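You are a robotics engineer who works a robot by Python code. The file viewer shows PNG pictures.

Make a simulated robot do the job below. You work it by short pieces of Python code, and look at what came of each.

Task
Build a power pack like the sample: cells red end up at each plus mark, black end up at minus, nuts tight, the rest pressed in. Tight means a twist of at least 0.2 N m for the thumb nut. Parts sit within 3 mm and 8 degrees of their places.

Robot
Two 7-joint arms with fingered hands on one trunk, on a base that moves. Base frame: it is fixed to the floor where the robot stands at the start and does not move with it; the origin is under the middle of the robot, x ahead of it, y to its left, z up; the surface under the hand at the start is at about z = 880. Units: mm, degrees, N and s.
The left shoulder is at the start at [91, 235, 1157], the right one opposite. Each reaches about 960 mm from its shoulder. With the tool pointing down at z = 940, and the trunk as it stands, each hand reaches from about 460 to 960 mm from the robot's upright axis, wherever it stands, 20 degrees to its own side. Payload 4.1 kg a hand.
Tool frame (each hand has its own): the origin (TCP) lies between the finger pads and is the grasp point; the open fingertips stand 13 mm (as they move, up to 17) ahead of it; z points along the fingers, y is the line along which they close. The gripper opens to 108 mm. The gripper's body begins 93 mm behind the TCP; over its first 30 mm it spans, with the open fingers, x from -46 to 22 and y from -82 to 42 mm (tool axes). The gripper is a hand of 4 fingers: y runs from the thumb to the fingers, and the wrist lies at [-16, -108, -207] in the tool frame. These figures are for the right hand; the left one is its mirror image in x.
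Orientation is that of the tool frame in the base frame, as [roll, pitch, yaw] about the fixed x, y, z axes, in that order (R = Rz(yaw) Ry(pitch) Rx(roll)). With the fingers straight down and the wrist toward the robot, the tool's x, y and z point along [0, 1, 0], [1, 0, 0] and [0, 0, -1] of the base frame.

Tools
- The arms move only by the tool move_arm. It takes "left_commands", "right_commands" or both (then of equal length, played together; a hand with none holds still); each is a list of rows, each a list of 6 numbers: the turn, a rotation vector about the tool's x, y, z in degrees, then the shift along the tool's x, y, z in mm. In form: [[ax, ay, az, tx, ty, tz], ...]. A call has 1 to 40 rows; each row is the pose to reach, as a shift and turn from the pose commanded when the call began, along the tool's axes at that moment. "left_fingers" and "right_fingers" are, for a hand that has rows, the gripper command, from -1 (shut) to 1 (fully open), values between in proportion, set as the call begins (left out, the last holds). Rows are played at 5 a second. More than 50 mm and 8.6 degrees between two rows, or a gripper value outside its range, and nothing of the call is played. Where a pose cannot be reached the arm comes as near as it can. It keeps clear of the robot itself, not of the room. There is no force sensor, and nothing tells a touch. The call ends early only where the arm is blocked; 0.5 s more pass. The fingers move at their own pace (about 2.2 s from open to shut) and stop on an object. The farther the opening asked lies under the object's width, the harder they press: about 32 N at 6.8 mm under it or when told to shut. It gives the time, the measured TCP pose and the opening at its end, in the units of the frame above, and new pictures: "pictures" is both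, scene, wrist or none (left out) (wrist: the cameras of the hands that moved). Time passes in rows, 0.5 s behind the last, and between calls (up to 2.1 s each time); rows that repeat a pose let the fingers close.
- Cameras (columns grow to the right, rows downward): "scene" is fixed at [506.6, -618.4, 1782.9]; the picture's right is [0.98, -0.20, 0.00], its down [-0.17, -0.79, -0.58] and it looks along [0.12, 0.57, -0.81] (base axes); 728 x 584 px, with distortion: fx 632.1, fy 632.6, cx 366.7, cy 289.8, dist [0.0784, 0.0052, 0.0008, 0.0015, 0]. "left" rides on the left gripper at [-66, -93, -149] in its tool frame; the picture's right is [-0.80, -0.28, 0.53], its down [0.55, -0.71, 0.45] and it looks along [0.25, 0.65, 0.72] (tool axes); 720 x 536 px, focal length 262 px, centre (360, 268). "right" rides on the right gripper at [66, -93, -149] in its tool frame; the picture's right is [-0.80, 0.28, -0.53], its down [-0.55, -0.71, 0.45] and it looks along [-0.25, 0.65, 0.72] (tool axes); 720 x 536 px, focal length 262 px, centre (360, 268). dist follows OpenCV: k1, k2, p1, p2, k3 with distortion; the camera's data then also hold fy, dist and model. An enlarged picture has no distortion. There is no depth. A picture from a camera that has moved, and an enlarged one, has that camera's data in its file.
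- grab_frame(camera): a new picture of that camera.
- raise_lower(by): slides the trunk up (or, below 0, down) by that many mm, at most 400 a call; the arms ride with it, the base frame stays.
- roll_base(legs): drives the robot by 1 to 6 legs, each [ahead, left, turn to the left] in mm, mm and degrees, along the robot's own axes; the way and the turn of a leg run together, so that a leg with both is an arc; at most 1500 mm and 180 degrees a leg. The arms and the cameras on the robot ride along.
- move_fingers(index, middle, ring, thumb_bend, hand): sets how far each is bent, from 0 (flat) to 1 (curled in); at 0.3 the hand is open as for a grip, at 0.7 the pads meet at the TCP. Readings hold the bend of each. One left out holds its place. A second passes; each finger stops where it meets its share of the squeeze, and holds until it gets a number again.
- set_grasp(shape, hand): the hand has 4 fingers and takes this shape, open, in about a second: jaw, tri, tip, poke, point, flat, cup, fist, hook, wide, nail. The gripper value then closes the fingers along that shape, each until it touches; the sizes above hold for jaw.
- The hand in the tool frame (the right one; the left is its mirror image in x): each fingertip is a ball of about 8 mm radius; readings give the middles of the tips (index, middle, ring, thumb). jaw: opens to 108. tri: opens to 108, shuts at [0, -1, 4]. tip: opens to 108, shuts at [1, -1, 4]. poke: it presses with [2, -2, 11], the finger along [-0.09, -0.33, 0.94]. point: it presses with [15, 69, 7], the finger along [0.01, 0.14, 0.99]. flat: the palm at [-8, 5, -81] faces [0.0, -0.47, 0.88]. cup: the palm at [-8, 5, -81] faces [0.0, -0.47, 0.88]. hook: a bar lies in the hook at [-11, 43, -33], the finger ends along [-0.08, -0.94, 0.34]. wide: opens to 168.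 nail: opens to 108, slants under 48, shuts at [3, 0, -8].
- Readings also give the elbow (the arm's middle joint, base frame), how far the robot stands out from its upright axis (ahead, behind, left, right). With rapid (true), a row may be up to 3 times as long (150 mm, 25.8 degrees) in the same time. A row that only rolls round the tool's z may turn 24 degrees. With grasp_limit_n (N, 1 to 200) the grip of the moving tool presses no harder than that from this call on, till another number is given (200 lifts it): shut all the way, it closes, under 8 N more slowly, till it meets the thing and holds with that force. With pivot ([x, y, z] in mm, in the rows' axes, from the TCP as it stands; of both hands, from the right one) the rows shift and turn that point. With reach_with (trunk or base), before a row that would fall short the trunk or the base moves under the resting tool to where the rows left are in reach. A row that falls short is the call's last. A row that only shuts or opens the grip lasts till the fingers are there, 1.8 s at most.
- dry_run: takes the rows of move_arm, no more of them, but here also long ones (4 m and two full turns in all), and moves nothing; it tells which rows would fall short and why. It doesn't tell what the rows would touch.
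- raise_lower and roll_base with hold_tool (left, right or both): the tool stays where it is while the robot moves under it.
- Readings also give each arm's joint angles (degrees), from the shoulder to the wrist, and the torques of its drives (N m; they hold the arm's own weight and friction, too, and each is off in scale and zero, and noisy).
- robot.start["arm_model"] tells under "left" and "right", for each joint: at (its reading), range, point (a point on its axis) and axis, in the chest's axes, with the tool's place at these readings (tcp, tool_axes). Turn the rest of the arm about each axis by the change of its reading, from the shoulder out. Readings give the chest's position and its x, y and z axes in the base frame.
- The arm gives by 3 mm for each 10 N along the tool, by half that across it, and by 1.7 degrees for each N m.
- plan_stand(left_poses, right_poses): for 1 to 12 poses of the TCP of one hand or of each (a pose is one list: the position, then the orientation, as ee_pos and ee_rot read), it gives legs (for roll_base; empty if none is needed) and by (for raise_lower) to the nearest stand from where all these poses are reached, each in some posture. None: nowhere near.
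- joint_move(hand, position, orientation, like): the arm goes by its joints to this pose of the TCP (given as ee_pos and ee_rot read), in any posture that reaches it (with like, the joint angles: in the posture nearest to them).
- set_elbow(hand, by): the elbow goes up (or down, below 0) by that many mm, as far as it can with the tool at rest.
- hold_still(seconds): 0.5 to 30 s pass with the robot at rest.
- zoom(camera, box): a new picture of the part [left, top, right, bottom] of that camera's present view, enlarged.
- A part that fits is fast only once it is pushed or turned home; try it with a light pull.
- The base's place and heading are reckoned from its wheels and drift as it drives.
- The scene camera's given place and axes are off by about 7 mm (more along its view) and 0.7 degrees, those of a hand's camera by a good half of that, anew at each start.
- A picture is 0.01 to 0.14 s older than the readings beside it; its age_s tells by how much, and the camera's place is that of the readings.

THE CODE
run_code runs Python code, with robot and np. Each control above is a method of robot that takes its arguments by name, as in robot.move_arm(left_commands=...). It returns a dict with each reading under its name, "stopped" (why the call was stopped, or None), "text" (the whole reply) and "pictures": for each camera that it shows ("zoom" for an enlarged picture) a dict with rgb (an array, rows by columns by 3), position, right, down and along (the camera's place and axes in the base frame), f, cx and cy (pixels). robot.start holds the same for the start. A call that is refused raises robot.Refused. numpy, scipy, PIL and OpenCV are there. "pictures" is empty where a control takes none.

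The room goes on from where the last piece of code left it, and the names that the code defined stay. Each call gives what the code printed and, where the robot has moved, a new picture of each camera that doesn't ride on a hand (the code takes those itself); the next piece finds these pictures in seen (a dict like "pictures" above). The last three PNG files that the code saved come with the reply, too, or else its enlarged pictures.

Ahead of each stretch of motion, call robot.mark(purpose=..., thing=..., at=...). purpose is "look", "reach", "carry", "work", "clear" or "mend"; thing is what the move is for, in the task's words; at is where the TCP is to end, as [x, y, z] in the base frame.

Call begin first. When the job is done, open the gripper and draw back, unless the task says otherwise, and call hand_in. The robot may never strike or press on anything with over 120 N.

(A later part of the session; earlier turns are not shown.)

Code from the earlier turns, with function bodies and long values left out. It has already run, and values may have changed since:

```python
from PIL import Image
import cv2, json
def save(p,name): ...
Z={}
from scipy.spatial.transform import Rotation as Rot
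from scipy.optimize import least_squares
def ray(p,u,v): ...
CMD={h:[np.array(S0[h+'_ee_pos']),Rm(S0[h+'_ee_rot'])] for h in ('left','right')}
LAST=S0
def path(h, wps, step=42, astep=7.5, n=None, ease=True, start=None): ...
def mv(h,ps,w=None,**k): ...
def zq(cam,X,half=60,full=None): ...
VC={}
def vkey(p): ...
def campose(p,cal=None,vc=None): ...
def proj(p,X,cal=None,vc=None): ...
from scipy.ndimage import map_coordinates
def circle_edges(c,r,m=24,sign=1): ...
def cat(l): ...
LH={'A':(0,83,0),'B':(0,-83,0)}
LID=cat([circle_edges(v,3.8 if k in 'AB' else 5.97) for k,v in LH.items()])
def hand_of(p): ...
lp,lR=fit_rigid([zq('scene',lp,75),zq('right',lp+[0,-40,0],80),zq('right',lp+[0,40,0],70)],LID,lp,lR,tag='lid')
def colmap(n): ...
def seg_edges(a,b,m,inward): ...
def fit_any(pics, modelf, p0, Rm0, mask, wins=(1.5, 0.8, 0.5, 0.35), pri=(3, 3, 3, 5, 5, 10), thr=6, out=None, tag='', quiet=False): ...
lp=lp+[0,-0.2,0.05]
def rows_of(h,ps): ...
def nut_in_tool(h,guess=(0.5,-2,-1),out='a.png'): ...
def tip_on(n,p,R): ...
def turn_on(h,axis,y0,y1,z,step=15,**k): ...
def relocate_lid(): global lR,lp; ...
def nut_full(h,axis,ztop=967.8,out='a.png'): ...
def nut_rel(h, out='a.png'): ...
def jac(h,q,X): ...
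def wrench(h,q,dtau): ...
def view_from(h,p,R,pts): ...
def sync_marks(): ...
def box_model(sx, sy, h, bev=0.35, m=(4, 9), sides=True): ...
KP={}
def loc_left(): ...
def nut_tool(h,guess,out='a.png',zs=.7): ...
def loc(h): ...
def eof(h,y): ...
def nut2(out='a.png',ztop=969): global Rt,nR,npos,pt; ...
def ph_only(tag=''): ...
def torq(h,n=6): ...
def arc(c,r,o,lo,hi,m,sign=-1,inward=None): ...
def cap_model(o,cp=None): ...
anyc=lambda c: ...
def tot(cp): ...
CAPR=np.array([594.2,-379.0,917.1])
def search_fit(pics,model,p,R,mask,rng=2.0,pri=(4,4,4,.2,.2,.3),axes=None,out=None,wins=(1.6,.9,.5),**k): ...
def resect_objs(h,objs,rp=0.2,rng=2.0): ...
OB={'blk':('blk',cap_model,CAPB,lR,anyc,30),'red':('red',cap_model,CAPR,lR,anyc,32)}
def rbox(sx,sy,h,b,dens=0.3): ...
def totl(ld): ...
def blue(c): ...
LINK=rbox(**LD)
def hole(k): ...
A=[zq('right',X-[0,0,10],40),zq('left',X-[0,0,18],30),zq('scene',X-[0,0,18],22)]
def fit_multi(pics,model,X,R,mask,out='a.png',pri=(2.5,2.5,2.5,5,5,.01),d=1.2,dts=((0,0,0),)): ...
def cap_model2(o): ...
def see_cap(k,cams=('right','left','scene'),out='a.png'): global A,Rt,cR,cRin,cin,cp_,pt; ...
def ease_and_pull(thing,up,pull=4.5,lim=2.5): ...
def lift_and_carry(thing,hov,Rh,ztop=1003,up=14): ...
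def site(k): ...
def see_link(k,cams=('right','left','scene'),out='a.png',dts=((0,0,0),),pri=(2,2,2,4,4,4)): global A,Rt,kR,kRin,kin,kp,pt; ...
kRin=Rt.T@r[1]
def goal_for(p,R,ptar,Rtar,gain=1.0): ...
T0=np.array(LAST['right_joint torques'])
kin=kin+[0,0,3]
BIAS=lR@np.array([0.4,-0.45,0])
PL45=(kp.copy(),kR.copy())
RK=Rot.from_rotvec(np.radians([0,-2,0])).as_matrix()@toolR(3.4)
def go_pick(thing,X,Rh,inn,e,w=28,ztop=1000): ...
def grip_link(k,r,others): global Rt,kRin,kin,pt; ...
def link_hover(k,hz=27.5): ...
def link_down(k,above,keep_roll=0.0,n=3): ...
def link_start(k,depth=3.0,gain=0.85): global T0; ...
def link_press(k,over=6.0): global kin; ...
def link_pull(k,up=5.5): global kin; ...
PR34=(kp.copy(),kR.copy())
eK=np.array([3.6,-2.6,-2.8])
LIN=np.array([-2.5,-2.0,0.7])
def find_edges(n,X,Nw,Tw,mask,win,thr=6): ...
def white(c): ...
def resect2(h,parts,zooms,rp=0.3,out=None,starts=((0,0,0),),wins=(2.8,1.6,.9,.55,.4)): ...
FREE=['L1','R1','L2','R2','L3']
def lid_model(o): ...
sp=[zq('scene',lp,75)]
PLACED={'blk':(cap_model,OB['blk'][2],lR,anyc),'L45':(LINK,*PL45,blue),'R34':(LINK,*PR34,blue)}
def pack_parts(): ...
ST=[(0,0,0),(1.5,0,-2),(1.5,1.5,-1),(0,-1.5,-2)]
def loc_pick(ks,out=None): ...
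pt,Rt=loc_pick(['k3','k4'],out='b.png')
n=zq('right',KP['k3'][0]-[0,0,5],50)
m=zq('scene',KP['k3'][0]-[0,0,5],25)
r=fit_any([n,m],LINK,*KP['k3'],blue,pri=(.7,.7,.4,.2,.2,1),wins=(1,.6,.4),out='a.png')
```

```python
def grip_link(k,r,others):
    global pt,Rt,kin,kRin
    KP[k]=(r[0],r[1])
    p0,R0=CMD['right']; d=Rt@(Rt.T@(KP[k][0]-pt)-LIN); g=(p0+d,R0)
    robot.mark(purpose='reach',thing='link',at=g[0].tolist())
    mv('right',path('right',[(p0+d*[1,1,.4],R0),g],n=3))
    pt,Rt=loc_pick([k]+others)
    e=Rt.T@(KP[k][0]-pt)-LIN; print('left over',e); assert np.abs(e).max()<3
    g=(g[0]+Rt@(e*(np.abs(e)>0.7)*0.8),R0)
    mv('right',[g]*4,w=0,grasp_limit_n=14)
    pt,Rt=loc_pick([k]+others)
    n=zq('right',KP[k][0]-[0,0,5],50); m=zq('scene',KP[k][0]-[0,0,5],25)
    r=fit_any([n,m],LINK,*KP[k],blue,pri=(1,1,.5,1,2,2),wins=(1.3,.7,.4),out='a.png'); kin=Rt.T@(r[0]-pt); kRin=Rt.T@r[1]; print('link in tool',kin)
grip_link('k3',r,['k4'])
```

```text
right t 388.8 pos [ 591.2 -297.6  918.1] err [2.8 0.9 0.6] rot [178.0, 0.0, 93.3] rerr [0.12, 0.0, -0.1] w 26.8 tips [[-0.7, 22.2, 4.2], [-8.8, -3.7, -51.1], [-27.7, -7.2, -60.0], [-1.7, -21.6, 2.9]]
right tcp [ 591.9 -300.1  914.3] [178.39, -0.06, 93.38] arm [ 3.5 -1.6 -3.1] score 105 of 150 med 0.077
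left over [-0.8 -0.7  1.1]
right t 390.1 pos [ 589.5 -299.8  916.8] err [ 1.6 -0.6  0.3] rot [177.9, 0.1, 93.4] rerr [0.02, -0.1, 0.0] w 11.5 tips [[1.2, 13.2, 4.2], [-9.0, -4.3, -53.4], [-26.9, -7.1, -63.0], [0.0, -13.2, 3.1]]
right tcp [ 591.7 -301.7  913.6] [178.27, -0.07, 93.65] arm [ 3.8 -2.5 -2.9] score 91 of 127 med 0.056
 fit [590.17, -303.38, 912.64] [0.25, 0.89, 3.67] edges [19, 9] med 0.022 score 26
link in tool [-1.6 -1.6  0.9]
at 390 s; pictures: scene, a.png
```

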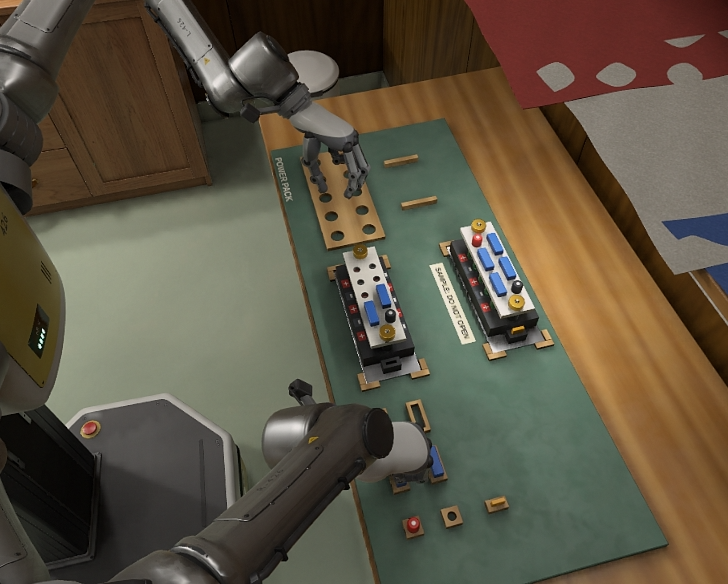

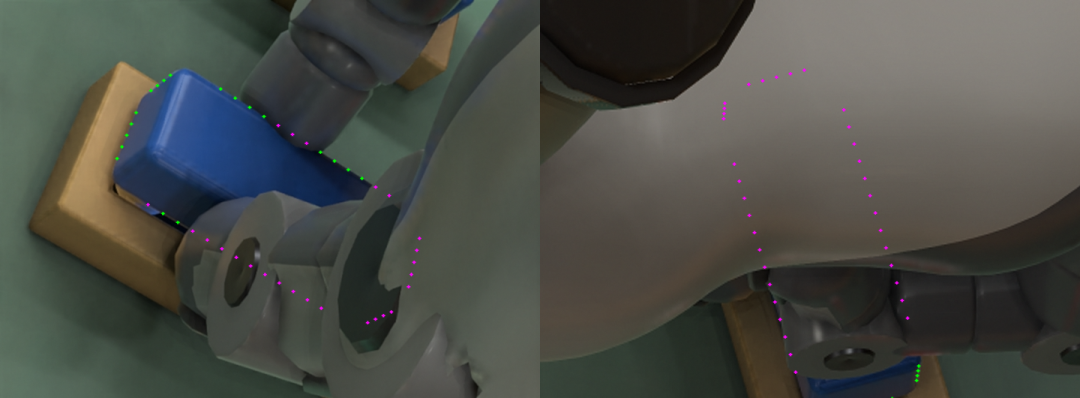

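```python
loc_old=loc
def loc(h):
    zs=((55,42),(-30,42)) if h=='left' else ((55,75),(-40,60))
    return resect2(h,pack_parts(),[(lp+lR@[0,y,0],hf) for y,hf in zs],rp=.3,starts=((0,0,0),(0,1.5,-1.5)) if h=='right' else ((0,0,0),(0,-2.5,0)))
eL=np.array([3.2,-3.4,-1.2])
kRin_use=Rot.from_rotvec([0,0,0]).as_matrix()@kRin
hov,Rh=link_hover('L23'); print(Rot.from_matrix(Rh).as_euler('xyz',degrees=True))
lift_and_carry('link',hov,Rh,ztop=1004)
see_link('L23',dts=((0,0,0),(3,0,0),(-3,0,0),(0,0,3),(0,0,-3)))
```

```text
[177.3  -0.1  93.1]
right t 393.9 pos [595.8 -10.4 985.4] err [ 0.4 -1.2  2.3] rot [177.3, -0.2, 93.2] rerr [0.14, 0.03, 0.08] w 9.9 tips [[3.2, 13.3, 5.5], [-8.8, -2.0, -63.6], [-27.2, -4.1, -70.0], [-0.4, -11.4, 2.5]]
right tcp [599.7 -13.8 981.2] [177.53, 0.1, 93.06] arm [ 4.3 -4.7 -1.9] score 92 of 176 med 0.148
left tcp [591.9 187.6 982.3] [173.72, 13.9, 64.28] arm [ 1.9 -2.4 -2.7] score 169 of 233 med 0.087
 fit [596.83, -13.88, 983.35] [2.55, 1.93, 9.17] edges [15, 22, 20] med 0.044 score 44
in tool [ 0.1 -2.8 -2.3] top - site [ 0.1  0.2 30. ] tilt [2.02, 1.92, 5.73]
  pin L2 [-2.   0.7 11. ]
  pin L3 [ 0.7  0.9 10. ]
at 394 s; pictures: scene, a.png
```

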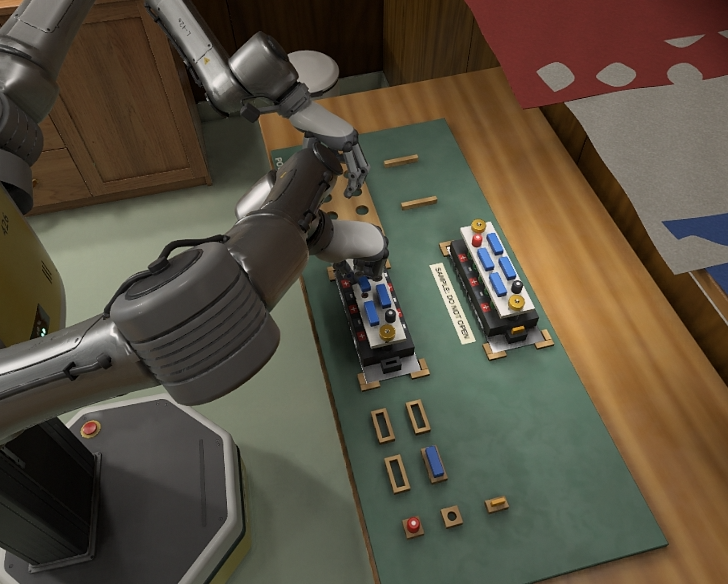

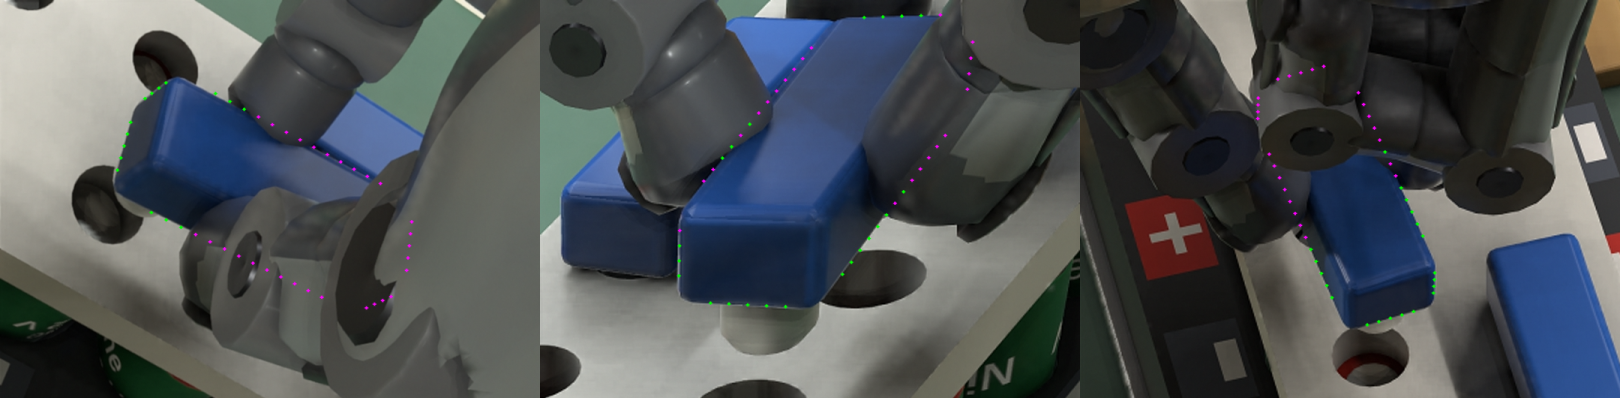

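```python
keep=[i for i in range(len(LID[0])) if any(np.linalg.norm(LID[0][i,:2]-np.array(LH[k][:2]))<6.5 for k in FREE)]
LID_all=LID; LID=[a[keep] for a in LID_all]
loc_old('right'); loc_old('left')
resect2('right',pack_parts(),[(lp+lR@[0,y,0],hf) for y,hf in ((55,75),(-40,60))],rp=.3,out='a.png')
resect2('left',pack_parts(),[(lp+lR@[0,y,0],hf) for y,hf in ((55,42),(-30,42))],rp=.3,out='b.png')
```

```text
fit [599.42, -14.52, 982.51] [-0.03, -0.0, 0.02] edges [89, 27] med 0.03
right tcp [598.2 -13.5 983.4] [177.46, -0.18, 93.23] given [598.8 -14.  983. ] arm [ 2.8 -4.3  0.3]
 fit [593.13, 192.31, 983.94] [-0.15, -0.13, -0.09] edges [106, 24] med 0.031
left tcp [590.7 188.5 984.1] [173.72, 13.57, 64.41] given [591.9 190.4 984. ] arm [ 0.7 -1.5 -0.9]
right tcp [599.7 -13.8 981.2] [177.52, 0.1, 93.06] arm [ 4.3 -4.7 -1.9] score 91 of 175 med 0.148
left tcp [591.9 187.6 982.3] [173.72, 13.91, 64.27] arm [ 1.9 -2.4 -2.7] score 170 of 231 med 0.087
at 394 s; pictures: a.png, b.png
```

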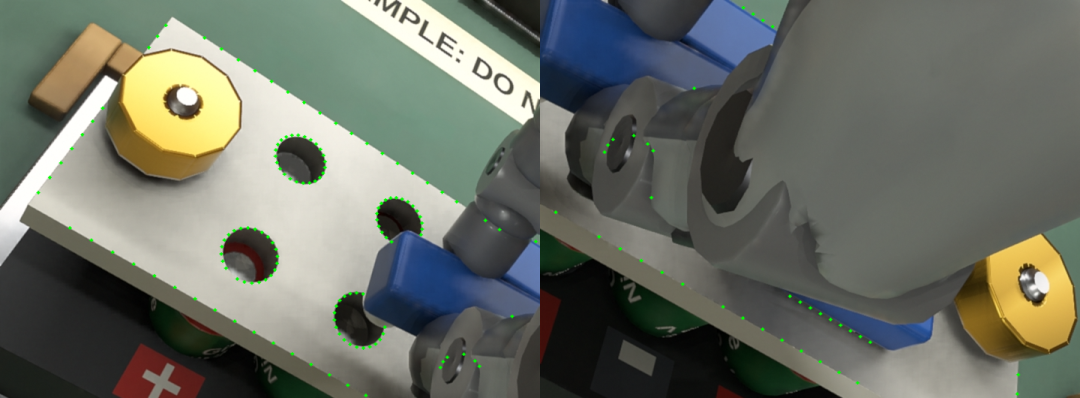

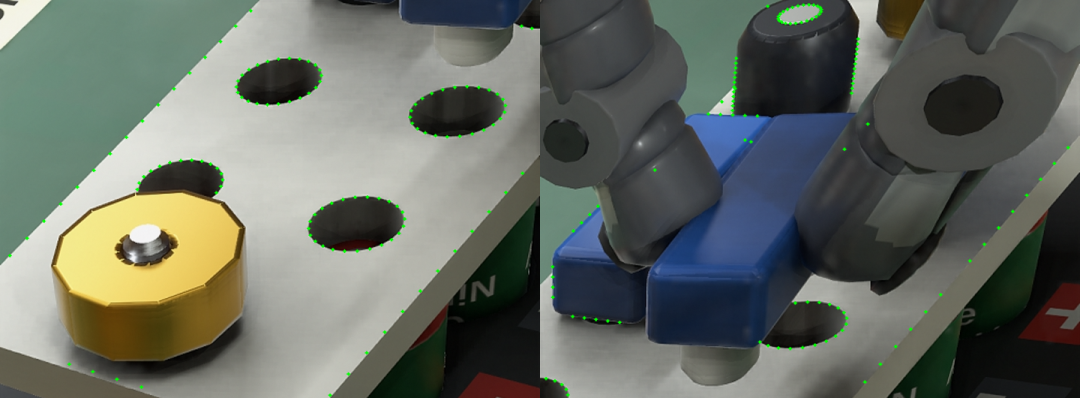

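```python
loc_old('right'); loc_old('left')
pcs=[zq('right',lp+lR@[0,55,0],75),zq('right',lp+lR@[0,-40,0],60),zq('left',lp+lR@[0,55,0],42),zq('left',lp+lR@[0,-30,0],42),sp[0]]
def side_off(n,a,b,nrm):
    M,N,T=seg_edges(a,b,40,-np.array(nrm,float)); X=lp+M@lR.T; u=proj(Z[n],X); v=(u[:,0]>5)&(u[:,0]<715)&(u[:,1]>5)&(u[:,1]<531)
    if v.sum()<4: return None
    ok,tg,nr,sc=find_edges(n,X[v],N[v]@lR.T,T[v]@lR.T,white,1.0,thr=25)
    if ok.sum()<4: return None
    Q=np.array([ (lambda o,d:o+d*((lp-o)@lR[:,2])/(d@lR[:,2]))(*ray(Z[n],*t)) for t in tg[ok]])
    return round(float(np.median(((Q-lp)@lR)@np.array(nrm))),2),int(ok.sum())
for n in pcs: print(Z[n]['cam'],[side_off(n,*s) for s in (([27.5,-110,0],[27.5,110,0],[1,0,0]),([-27.5,-110,0],[-27.5,110,0],[-1,0,0]),([-33,94,0],[33,94,0],[0,1,0]),([-33,-94,0],[33,-94,0],[0,-1,0]))])
```

```text
fit [599.42, -14.51, 982.51] [-0.03, -0.0, 0.03] edges [89, 27] med 0.029
right tcp [598.2 -13.5 983.4] [177.46, -0.19, 93.23] given [598.8 -14.  983. ] arm [ 2.8 -4.3  0.3]
 fit [593.13, 192.3, 983.93] [-0.15, -0.13, -0.09] edges [106, 24] med 0.032
left tcp [590.7 188.5 984.1] [173.72, 13.56, 64.41] given [591.9 190.4 984. ] arm [ 0.7 -1.5 -0.9]
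right [(27.96, 17), (27.99, 13), (94.92, 24), None]
right [None, (27.88, 4), None, (95.04, 5)]
left [(27.86, 17), (27.93, 12), (94.95, 17), None]
left [(27.87, 5), (27.85, 4), None, None]
scene [(28.13, 36), (28.07, 31), (95.08, 20), (94.98, 16)]
at 394 s; pictures: 2794_zoom.png, 2796_zoom.png, 2798_zoom.png
```

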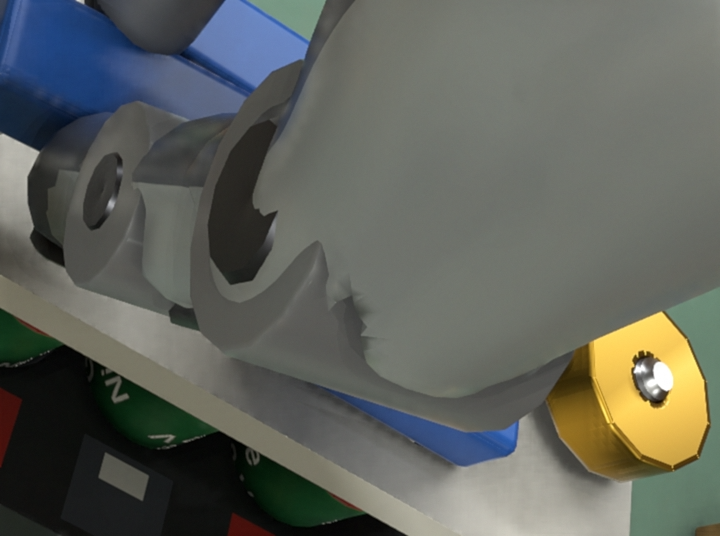

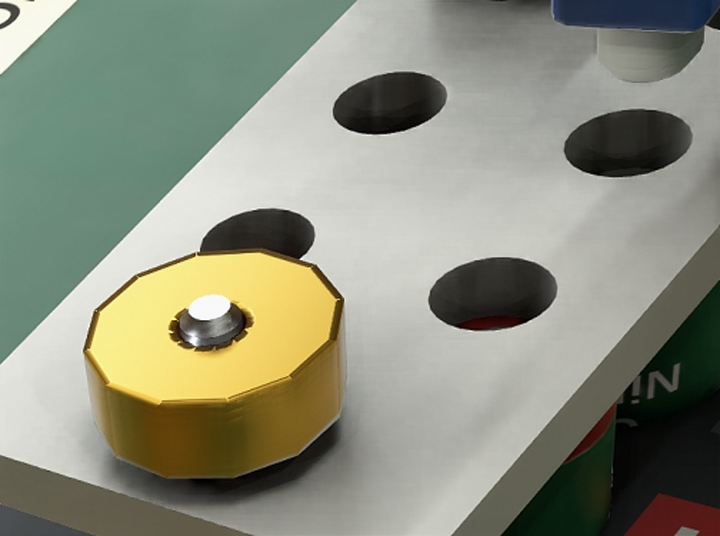

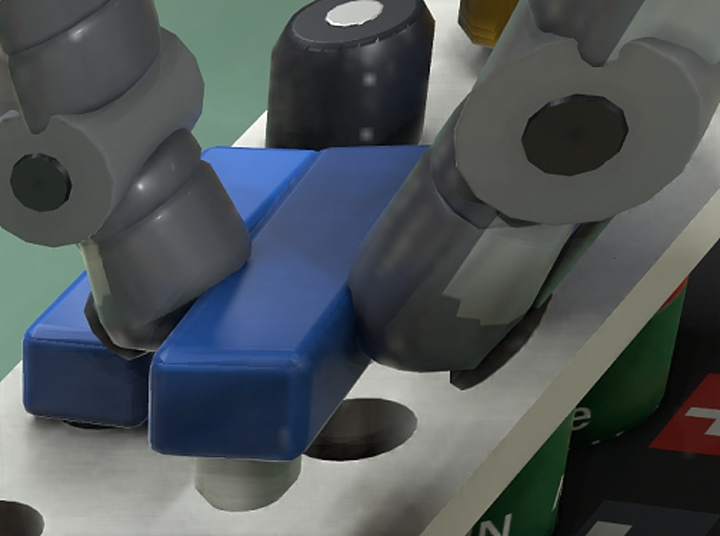

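```python
def lid_model(o):
    E=[circle_edges(LH[k],5.97,24,1) for k in FREE]
    for sx in (1,-1):
        E.append(seg_edges([sx*27.95,-110,0],[sx*27.95,110,0],50,np.array([-sx,0,0.]))); E.append(seg_edges([-33,sx*95,0],[33,sx*95,0],16,np.array([0,-sx,0.])))
    return cat(E)
kin=np.array([-1,-2,0.]); see_link('L23',dts=((0,0,0),(2,0,0),(-2,0,0),(0,0,2),(0,0,-2)))
```

```text
right tcp [598.1 -13.5 983.5] [177.54, -0.24, 93.2] arm [ 2.7 -4.3  0.5] score 171 of 195 med 0.029
left tcp [590.5 188.9 984.7] [173.75, 13.51, 64.41] arm [ 0.5 -1.1 -0.3] score 225 of 244 med 0.034
 fit [596.75, -14.05, 983.44] [2.5, 1.88, 9.62] edges [17, 23, 20] med 0.035 score 51
in tool [-0.5 -1.4  0. ] top - site [-0.  -0.  30.1] tilt [1.97, 1.88, 6.18]
  pin L2 [-2.2  0.5 11.1]
  pin L3 [ 0.7  0.7 10.1]
at 394 s; pictures: a.png
```

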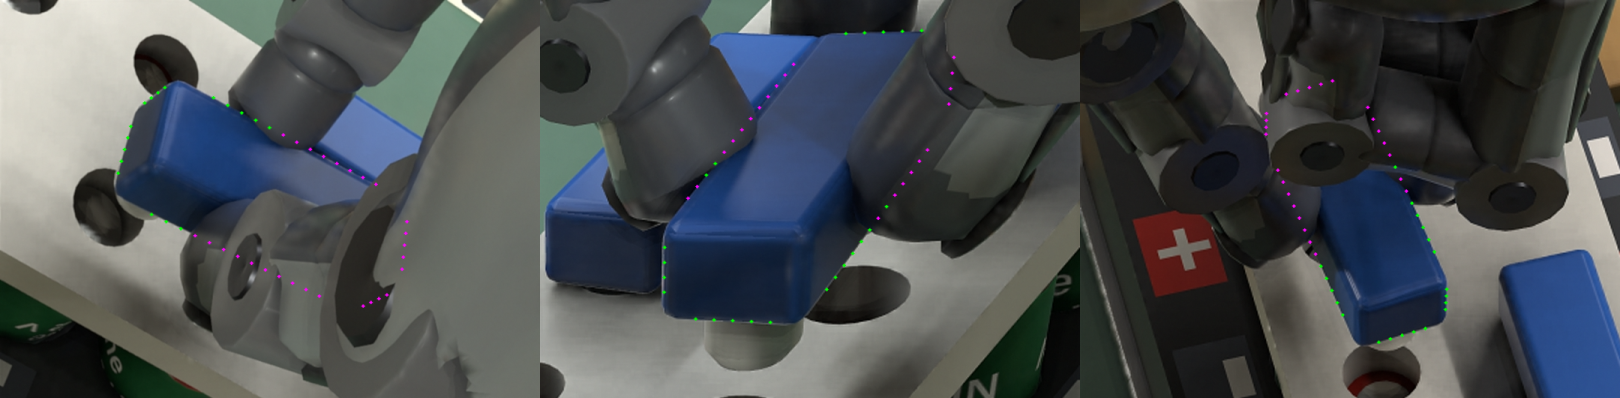

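```python
link_down('L23',2.5,keep_roll=0.6)
```

```text
right t 395.0 pos [597.9 -10.6 975.9] err [ 1.9 -1.   0.9] rot [175.9, 2.0, 86.8] rerr [-0.11, -0.02, -0.12] w 9.7 tips [[3.2, 13.3, 5.5], [-8.8, -2.0, -63.6], [-27.2, -4.1, -70.0], [-0.4, -11.4, 2.5]]
right tcp [599.  -13.9 975. ] [176.07, 1.91, 86.9] arm [ 3.  -4.3 -0. ] score 153 of 172 med 0.02
left tcp [590.5 189.1 984.7] [173.77, 13.52, 64.42] arm [ 0.5 -0.9 -0.3] score 202 of 225 med 0.037
 fit [597.49, -14.15, 975.15] [-0.2, 1.57, 3.01] edges [17, 24, 23] med 0.074 score 48
in tool [-0.4 -1.5 -0.2] top - site [ 0.7 -0.2 21.8] tilt [-0.61, 1.41, -0.38]
  pin L2 [ 0.3 -0.4  2.1]
  pin L3 [ 0.2 -0.4  2.4]
at 395 s; pictures: scene, a.png
```

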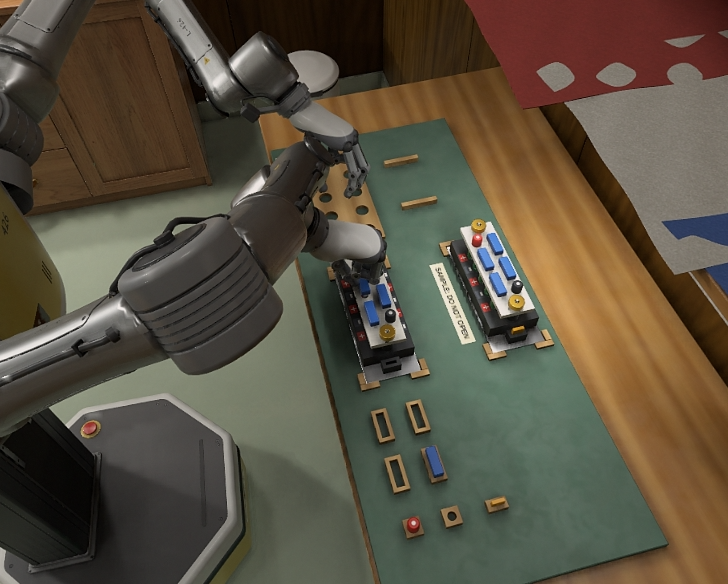

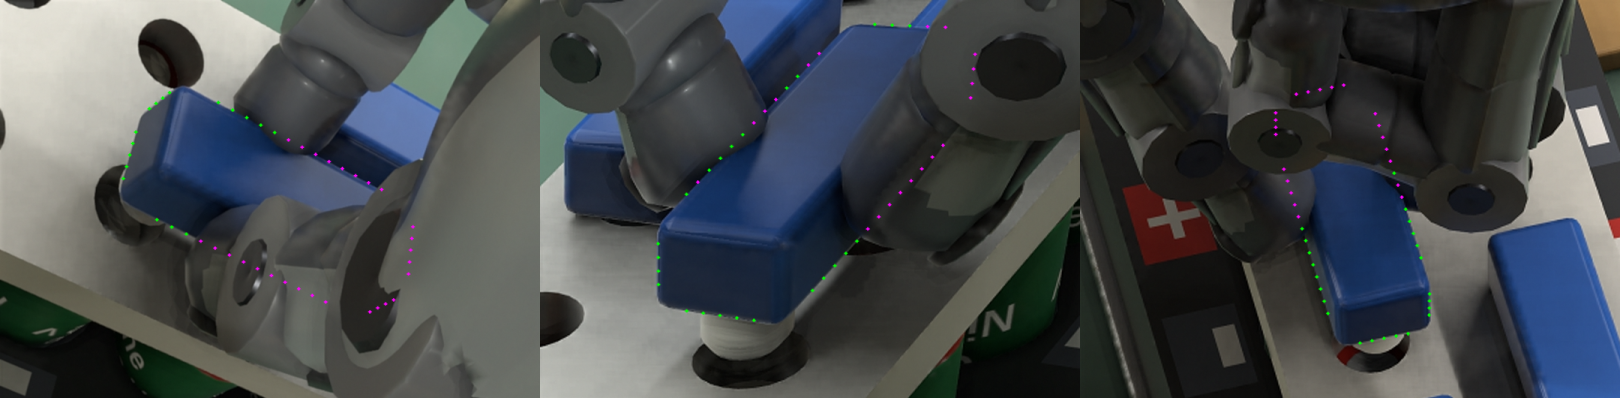

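```python
link_start('L23')
```

```text
right t 396.1 pos [597.4  -9.1 970.9] err [1.4 0.3 1.1] rot [175.9, 1.8, 86.9] rerr [0.09, -0.03, -0.02] w 9.8 tips [[0.6, 11.7, 3.9], [-8.8, -2.0, -63.6], [-27.2, -4.1, -70.0], [0.1, -13.6, 3.1]]
right tcp [599.2 -13.1 969.6] [176.04, 1.94, 86.96] arm [ 3.3 -3.7 -0.1] score 147 of 171 med 0.02
left tcp [590.3 189.  984.9] [173.75, 13.47, 64.42] arm [ 0.3 -1.  -0.1] score 194 of 220 med 0.042
 fit [597.05, -14.33, 969.76] [1.85, 1.8, -0.12] edges [19, 24, 21] med 0.026 score 54
in tool [-1.3 -2.1 -0.2] top - site [ 0.3 -0.4 16.4] tilt [1.5, 1.57, -3.54]
  pin L2 [ 0.6  0.1 -2.8]
  pin L3 [-1.1  0.2 -3.5]
at 396 s; pictures: scene, a.png
```

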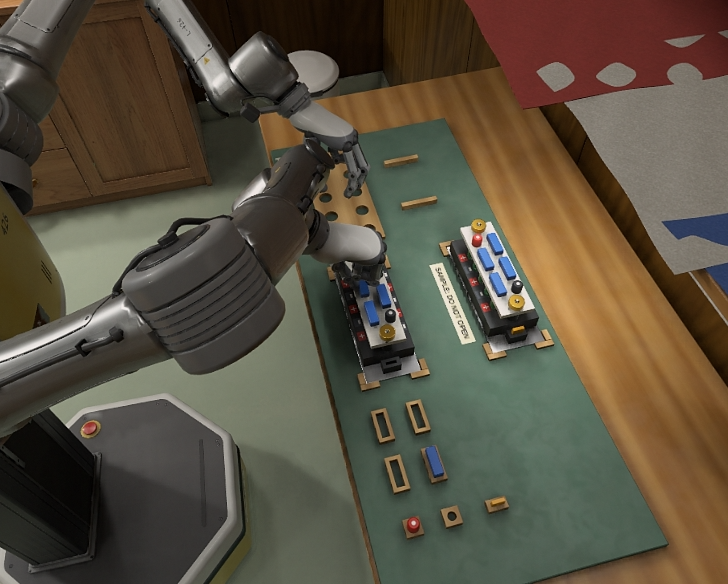

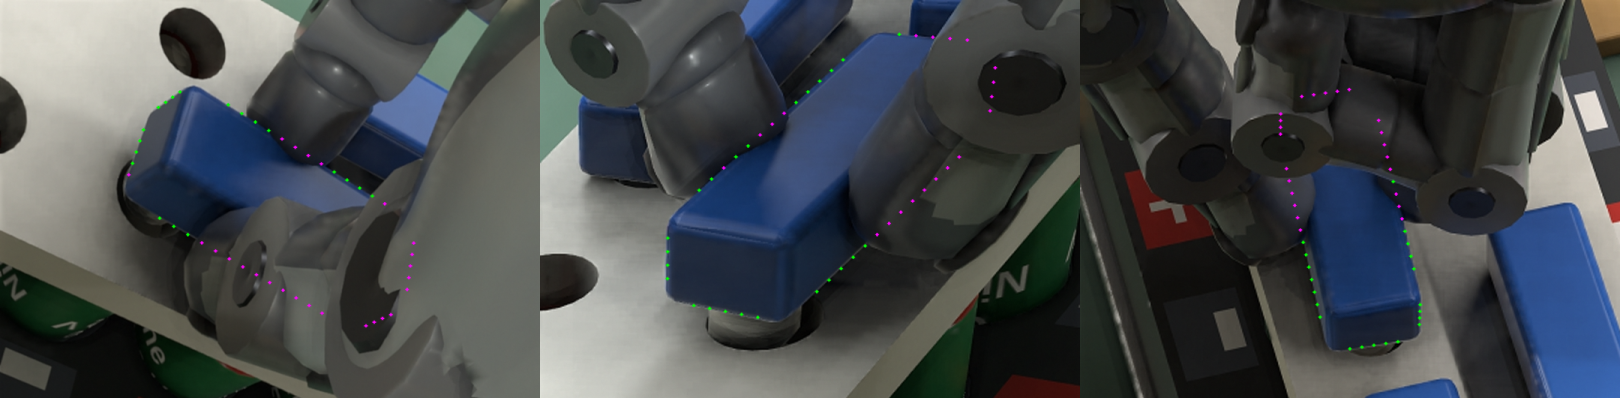

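```python
e=lR.T@(kp-site('L23')-BIAS); p0,R0=CMD['right']
Q=Rot.from_rotvec(np.radians(lR@np.array([-0.8,-0.6,4.3]))).as_matrix()
c=kp-(pt-p0); p1=c+Q@(p0-c)+lR@np.array([0.2,0,0]); R1=Q@R0
d=-lR[:,2]*(e[2]-12.5+6.0)
rows=path('right',[(p1+d*.08,R1)],n=2)+[(p1+d*f,R1) for f in (.3,.55,.8,1)]
robot.mark(purpose='work',thing='link',at=rows[-1][0].tolist())
mv('right',rows,w=0,grasp_limit_n=28)
kin=kin+[0,0,-.7]; kRin=R1.T@lR
see_link('L23'); wrench('right',LAST['right_joint angles'],np.array(LAST['right_joint torques'])-T0); save(Z[A[1]],'b.png')
```

```text
right t 397.8 pos [598.3  -9.9 967.1] err [ 2.3 -0.7  7.2] rot [175.2, 2.6, 91.1] rerr [0.03, -0.04, -0.09] w 8.8 tips [[0.6, 11.7, 3.9], [-8.8, -2.0, -63.6], [-27.2, -4.1, -70.0], [1.0, -11.6, 3.1]]
right tcp [598.5 -13.1 965.2] [175.44, 2.68, 91.08] arm [ 2.4 -3.9  5.3] score 142 of 155 med 0.018
left tcp [589.5 188.8 985.2] [173.74, 13.46, 64.41] arm [-0.5 -1.2  0.2] score 175 of 200 med 0.034
 fit [597.03, -14.52, 965.94] [0.42, 0.76, 2.7] edges [18, 25, 20] med 0.033 score 54
in tool [-1.4 -1.4 -0.8] top - site [ 0.3 -0.6 12.6] tilt [0.01, 0.6, -0.7]
  pin L2 [ 0.2 -0.6 -6.9]
  pin L3 [-0.1 -0.6 -6.9]
hand exerts F [  0.7   1.7 -12.5] T [0.02, 0.02, 0.09] +- 0.11 res [-0.11, -0.42, 0.16, 0.23, -0.02, 0.03, 0.0]
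at 398 s; pictures: scene, a.png, b.png
```

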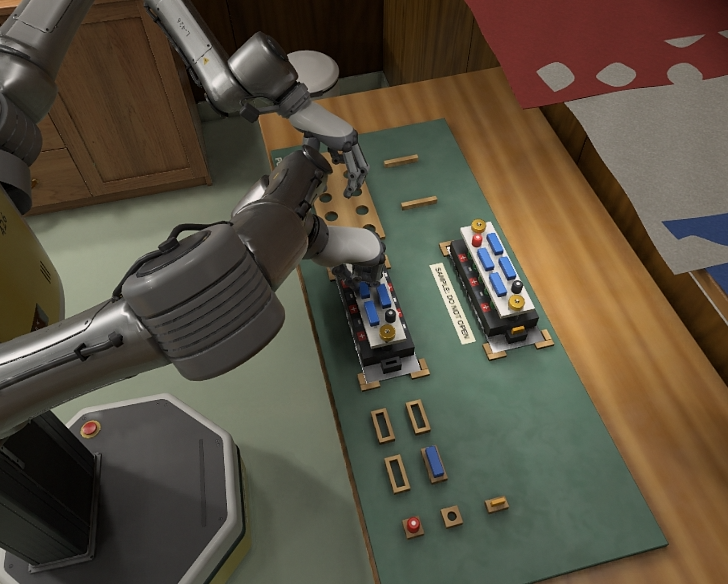

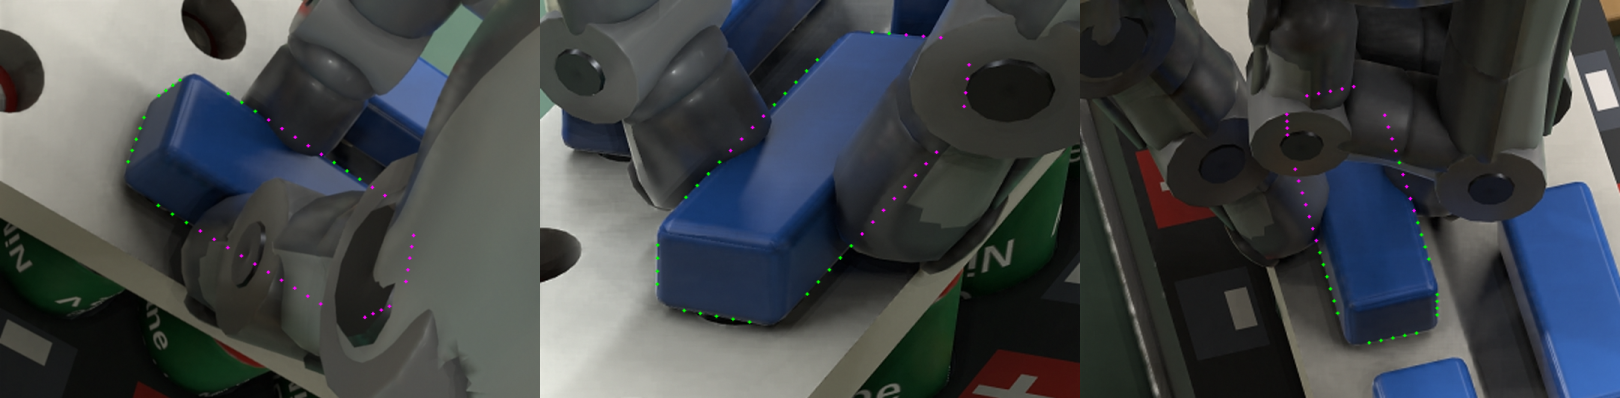

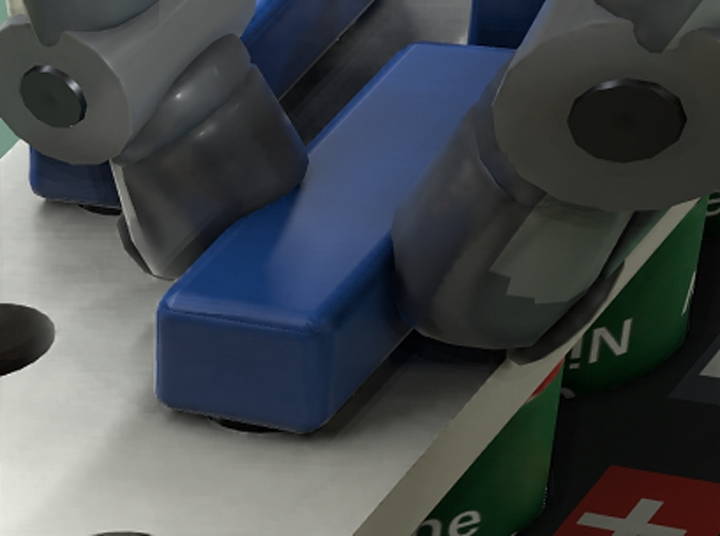

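```python
link_pull('L23'); PL23=(kp.copy(),kR.copy())
```

```text
right t 398.7 pos [597.9  -9.8 967. ] err [ 1.8 -0.6  1.6] rot [175.4, 2.7, 91.0] rerr [-0.08, 0.16, -0.2] w 8.5 tips [[0.6, 11.7, 3.9], [-8.8, -2.0, -63.6], [-27.2, -4.1, -70.0], [0.2, -11.9, 2.9]]
right t 400.2 pos [598.2  -8.5 969.1] err [ 2.1  0.8 -1.3] rot [175.4, 2.8, 91.1] rerr [-0.18, 0.16, -0.1] w 9.7 tips [[1.0, 13.2, 3.7], [-8.6, -3.7, -58.8], [-27.3, -6.1, -67.3], [0.6, -13.8, 3.7]]
right tcp [599.9 -13.3 967.5] [175.55, 2.77, 91.05] arm [ 3.8 -4.  -2.9] score 151 of 170 med 0.021
left tcp [590.2 189.1 984.9] [173.75, 13.51, 64.43] arm [ 0.2 -0.9 -0.1] score 173 of 193 med 0.038
 fit [597.25, -14.57, 965.76] [0.35, 1.21, 2.96] edges [22, 26, 23] med 0.063 score 53
in tool [-1.2 -2.8  1.6] top - site [ 0.5 -0.7 12.4] tilt [-0.06, 1.04, -0.44]
  pin L2 [ 0.2 -0.7 -7.1]
  pin L3 [ 0.  -0.7 -7.1]
hand exerts F [ 0.3 -1.3  2.6] T [0.03, 0.0, 0.04] +- 0.11 res [-0.23, -0.48, 0.19, -0.38, 0.0, 0.03, -0.0]
at 400 s; pictures: scene, a.png
```

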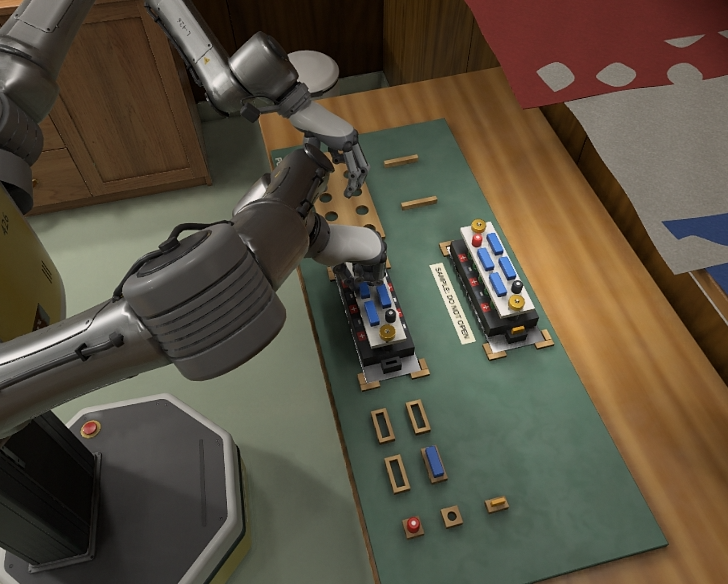

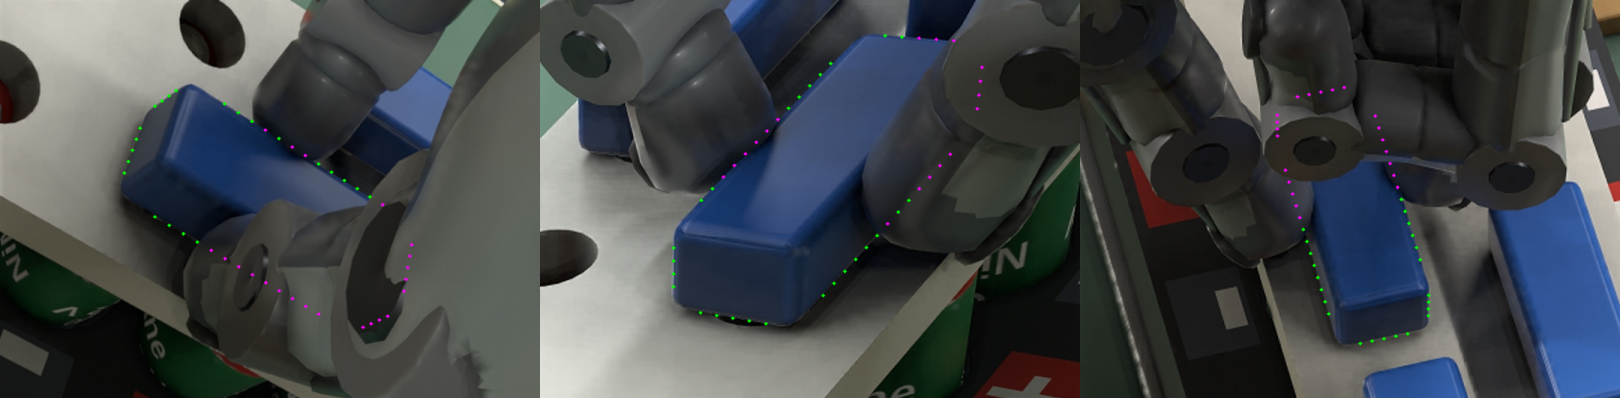

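```python
PLACED['L23']=(LINK,site('L23')+BIAS+12.5*lR[:,2],lR,blue); FREE=['L1','R1','R2']
eK=np.array([3.3,-2.6,-3.4]); LIN=np.array([-3.0,-2.0,0.7])
go_pick('link',KP['k4'][0],RK,LIN,eK)
pt,Rt=loc_pick(['k4'])
n=zq('right',KP['k4'][0]-[0,0,5],50); m=zq('scene',KP['k4'][0]-[0,0,5],25)
r=fit_any([n,m],LINK,*KP['k4'],blue,pri=(.7,.7,.4,.2,.2,1),wins=(1,.6,.4),out='a.png'); print('link in tool',Rt.T@(r[0]-pt),KP['k4'][0])
save(robot.grab_frame(camera='right')['pictures']['right'],'b.png')
```

```text
right t 401.3 pos [597.3  -9.9 993.7] err [ 1.2 -0.6  1.3] rot [175.2, 2.8, 91.0] rerr [-0.17, -0.04, -0.19] w 19.8 tips [[0.0, 19.4, 3.5], [-9.6, -2.9, -54.5], [-26.9, -6.8, -62.1], [-1.8, -19.8, 3.8]]
right t 404.2 pos [ 644.1 -293.8  936.9] err [1.  0.4 1.2] rot [178.1, 0.1, 93.3] rerr [0.01, 0.1, -0.1] w 25.5 tips [[-0.4, 20.9, 3.4], [-9.2, -4.0, -50.8], [-27.4, -7.6, -59.8], [-0.6, -22.5, 3.9]]
right tcp [ 646.5 -296.2  934.2] [178.19, 0.33, 93.41] arm [ 3.4 -2.  -1.5] score 90 of 103 med 0.034
 fit [644.43, -299.98, 911.73] [-0.0, 0.08, 3.58] edges [28, 21] med 0.073 score 35
link in tool [-3.5 -3.  22.4] [ 644.6 -299.9  911.5]
at 404 s; pictures: scene, a.png, b.png
```

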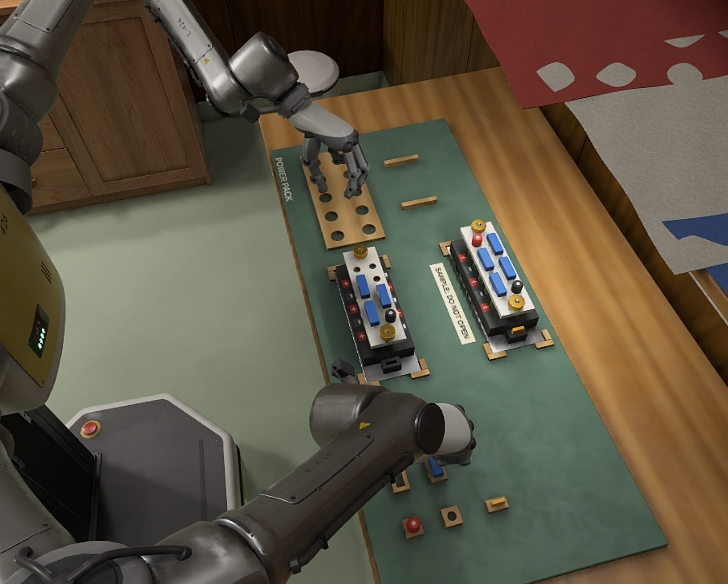

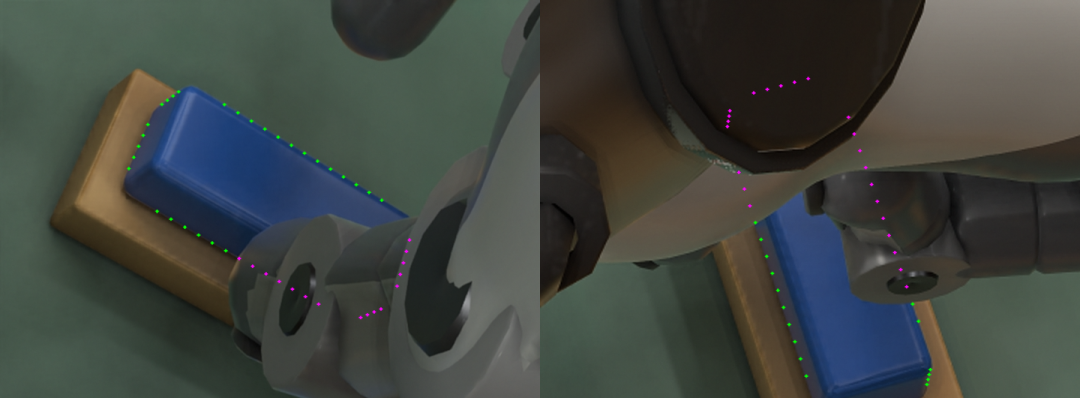

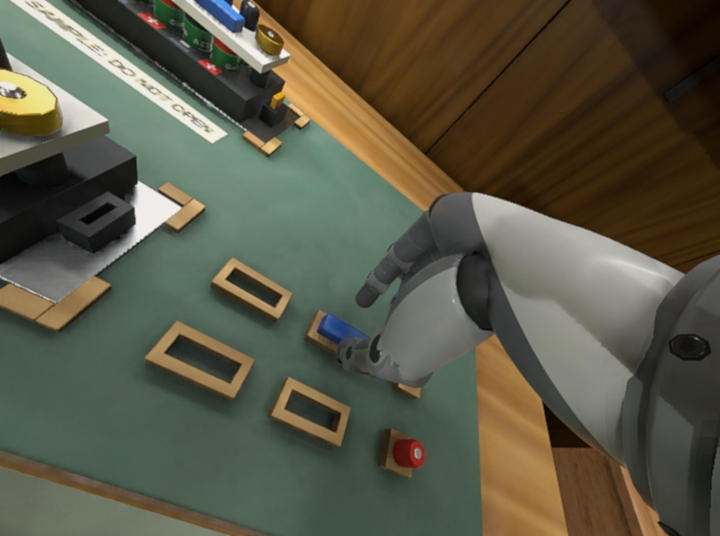

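```python
VK4={'sock':zq('right',np.array([618,-135,916.]),50)}
grip_link('k4',r,[])
```

```text
right t 405.3 pos [ 645.  -294.5  914.1] err [2.2 0.4 0.1] rot [178.1, 0.0, 93.3] rerr [0.11, 0.1, -0.1] w 25.5 tips [[-0.4, 20.9, 3.4], [-9.2, -4.0, -50.8], [-27.4, -7.6, -59.8], [-0.6, -22.5, 3.9]]
right tcp [ 646.6 -296.9  911.8] [178.17, 0.24, 93.44] arm [ 3.8 -2.  -2.2] score 88 of 104 med 0.042
left over [ 0.1 -0.3 -0.7]
right t 407.4 pos [ 643.2 -294.3  914.8] err [0.4 0.6 0.8] rot [178.1, 0.0, 93.3] rerr [0.11, 0.1, -0.1] w 10.7 tips [[1.3, 12.3, 4.1], [-9.7, -3.2, -62.0], [-27.4, -5.7, -69.6], [-0.5, -13.0, 3.3]]
right tcp [ 646.1 -301.5  910.5] [178.19, 0.4, 93.48] arm [ 3.2 -6.7 -3.5] score 27 of 52 med 0.14
 fit [644.82, -299.41, 911.1] [0.55, -0.37, 3.89] edges [17, 13] med 0.064 score 24
link in tool [ 2.2 -1.1 -0.7]
at 407 s; pictures: scene, a.png
```

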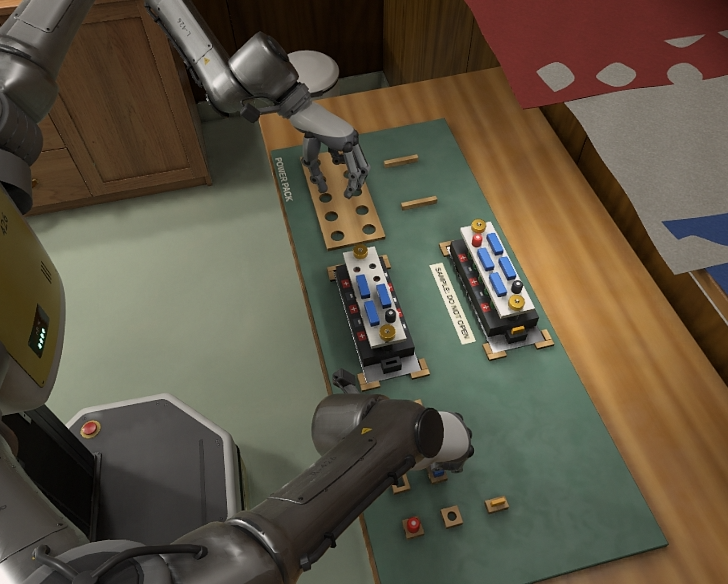

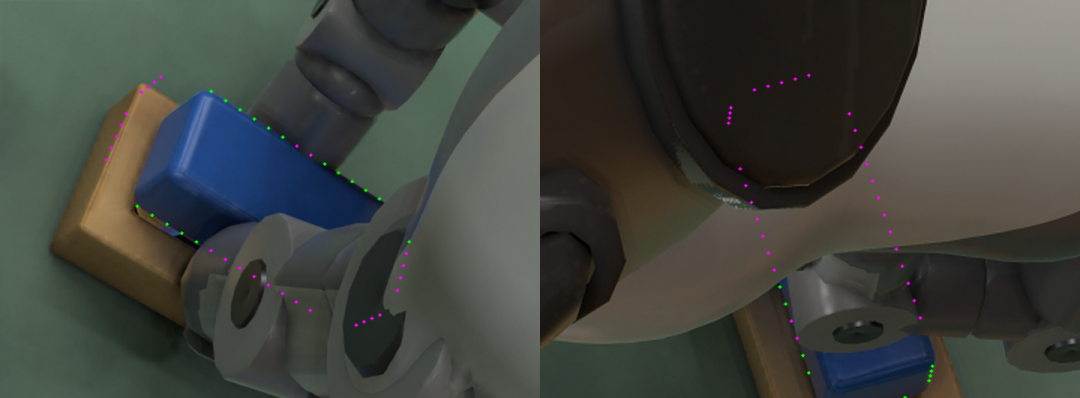

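```python
ST=[(a,b,c) for a in (0,2) for b in (-2,0,2) for c in (-2.5,0)]
pt,Rt=loc_pick(['k4'])
n=zq('right',KP['k4'][0]-[0,0,5],50); m=zq('scene',KP['k4'][0]-[0,0,5],25)
r=fit_any([n,m],LINK,*KP['k4'],blue,pri=(1,1,.7,1,2,2),wins=(1.3,.7,.4),out='b.png'); kin=Rt.T@(r[0]-pt); kRin=Rt.T@r[1]; print('link in tool',kin)
assert np.abs(kin-[-2.7,-2.2,0.2]).max()<1.8
eL=np.array([2.8,-3.8,-0.2])
hov,Rh=link_hover('R12'); print(Rot.from_matrix(Rh).as_euler('xyz',degrees=True))
lift_and_carry('link',hov,Rh,ztop=1004)
see_link('R12',dts=((0,0,0),(3,0,0),(-3,0,0),(0,0,4),(0,0,-4)))
```

```text
right tcp [ 646.5 -297.5  909.6] [178.32, 0.44, 93.77] arm [ 3.7 -2.6 -4.3] score 81 of 95 med 0.043
 fit [644.28, -299.94, 911.99] [0.59, -0.84, 4.64] edges [21, 14] med 0.096 score 23
link in tool [-2.3 -2.3 -2.4]
Traceback (most recent call last):
  File "code188", line 5, in <module>
    assert np.abs(kin-[-2.7,-2.2,0.2]).max()<1.8
           ^^^^^^^^^^^^^^^^^^^^^^^^^^^^^^^^^^^^^
AssertionError
at 407 s; pictures: b.png
```

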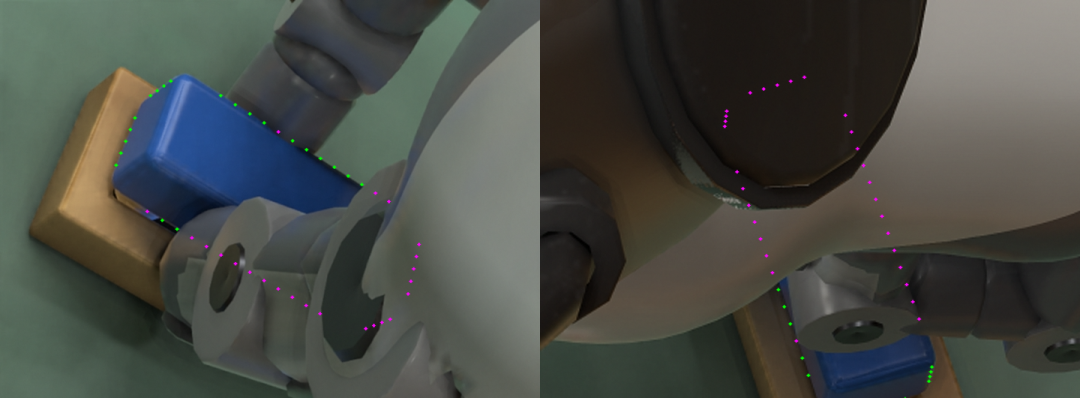

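```python
p0,R0=CMD['right']; g=(p0+[0,0.3,2.4],R0)
robot.mark(purpose='mend',thing='link',at=g[0].tolist())
mv('right',[(p0,R0),g],w=21)
pt,Rt=loc_pick(['k4'])
n=zq('right',KP['k4'][0]-[0,0,5],50); m=zq('scene',KP['k4'][0]-[0,0,5],25)
r=fit_any([n,m],LINK,*KP['k4'],blue,pri=(1,1,.5,.3,1,2),wins=(1.3,.7,.4),out='b.png'); print('link in tool',Rt.T@(r[0]-pt))
```

```text
right t 409.1 pos [ 644.4 -293.5  916.4] err [1.6 1.1 0. ] rot [178.1, 0.1, 93.3] rerr [0.01, 0.1, -0.1] w 20.6 tips [[0.9, 17.7, 4.2], [-9.0, -3.5, -53.1], [-26.4, -7.8, -61.3], [-0.4, -18.8, 3.7]]
right tcp [ 646.7 -297.1  912.6] [178.28, 0.4, 93.63] arm [ 3.9 -2.5 -3.8] score 86 of 100 med 0.047
 fit [644.76, -300.07, 911.4] [0.02, -0.45, 4.89] edges [26, 16] med 0.067 score 33
link in tool [-2.8 -2.1  1.2]
at 409 s; pictures: scene, b.png
```

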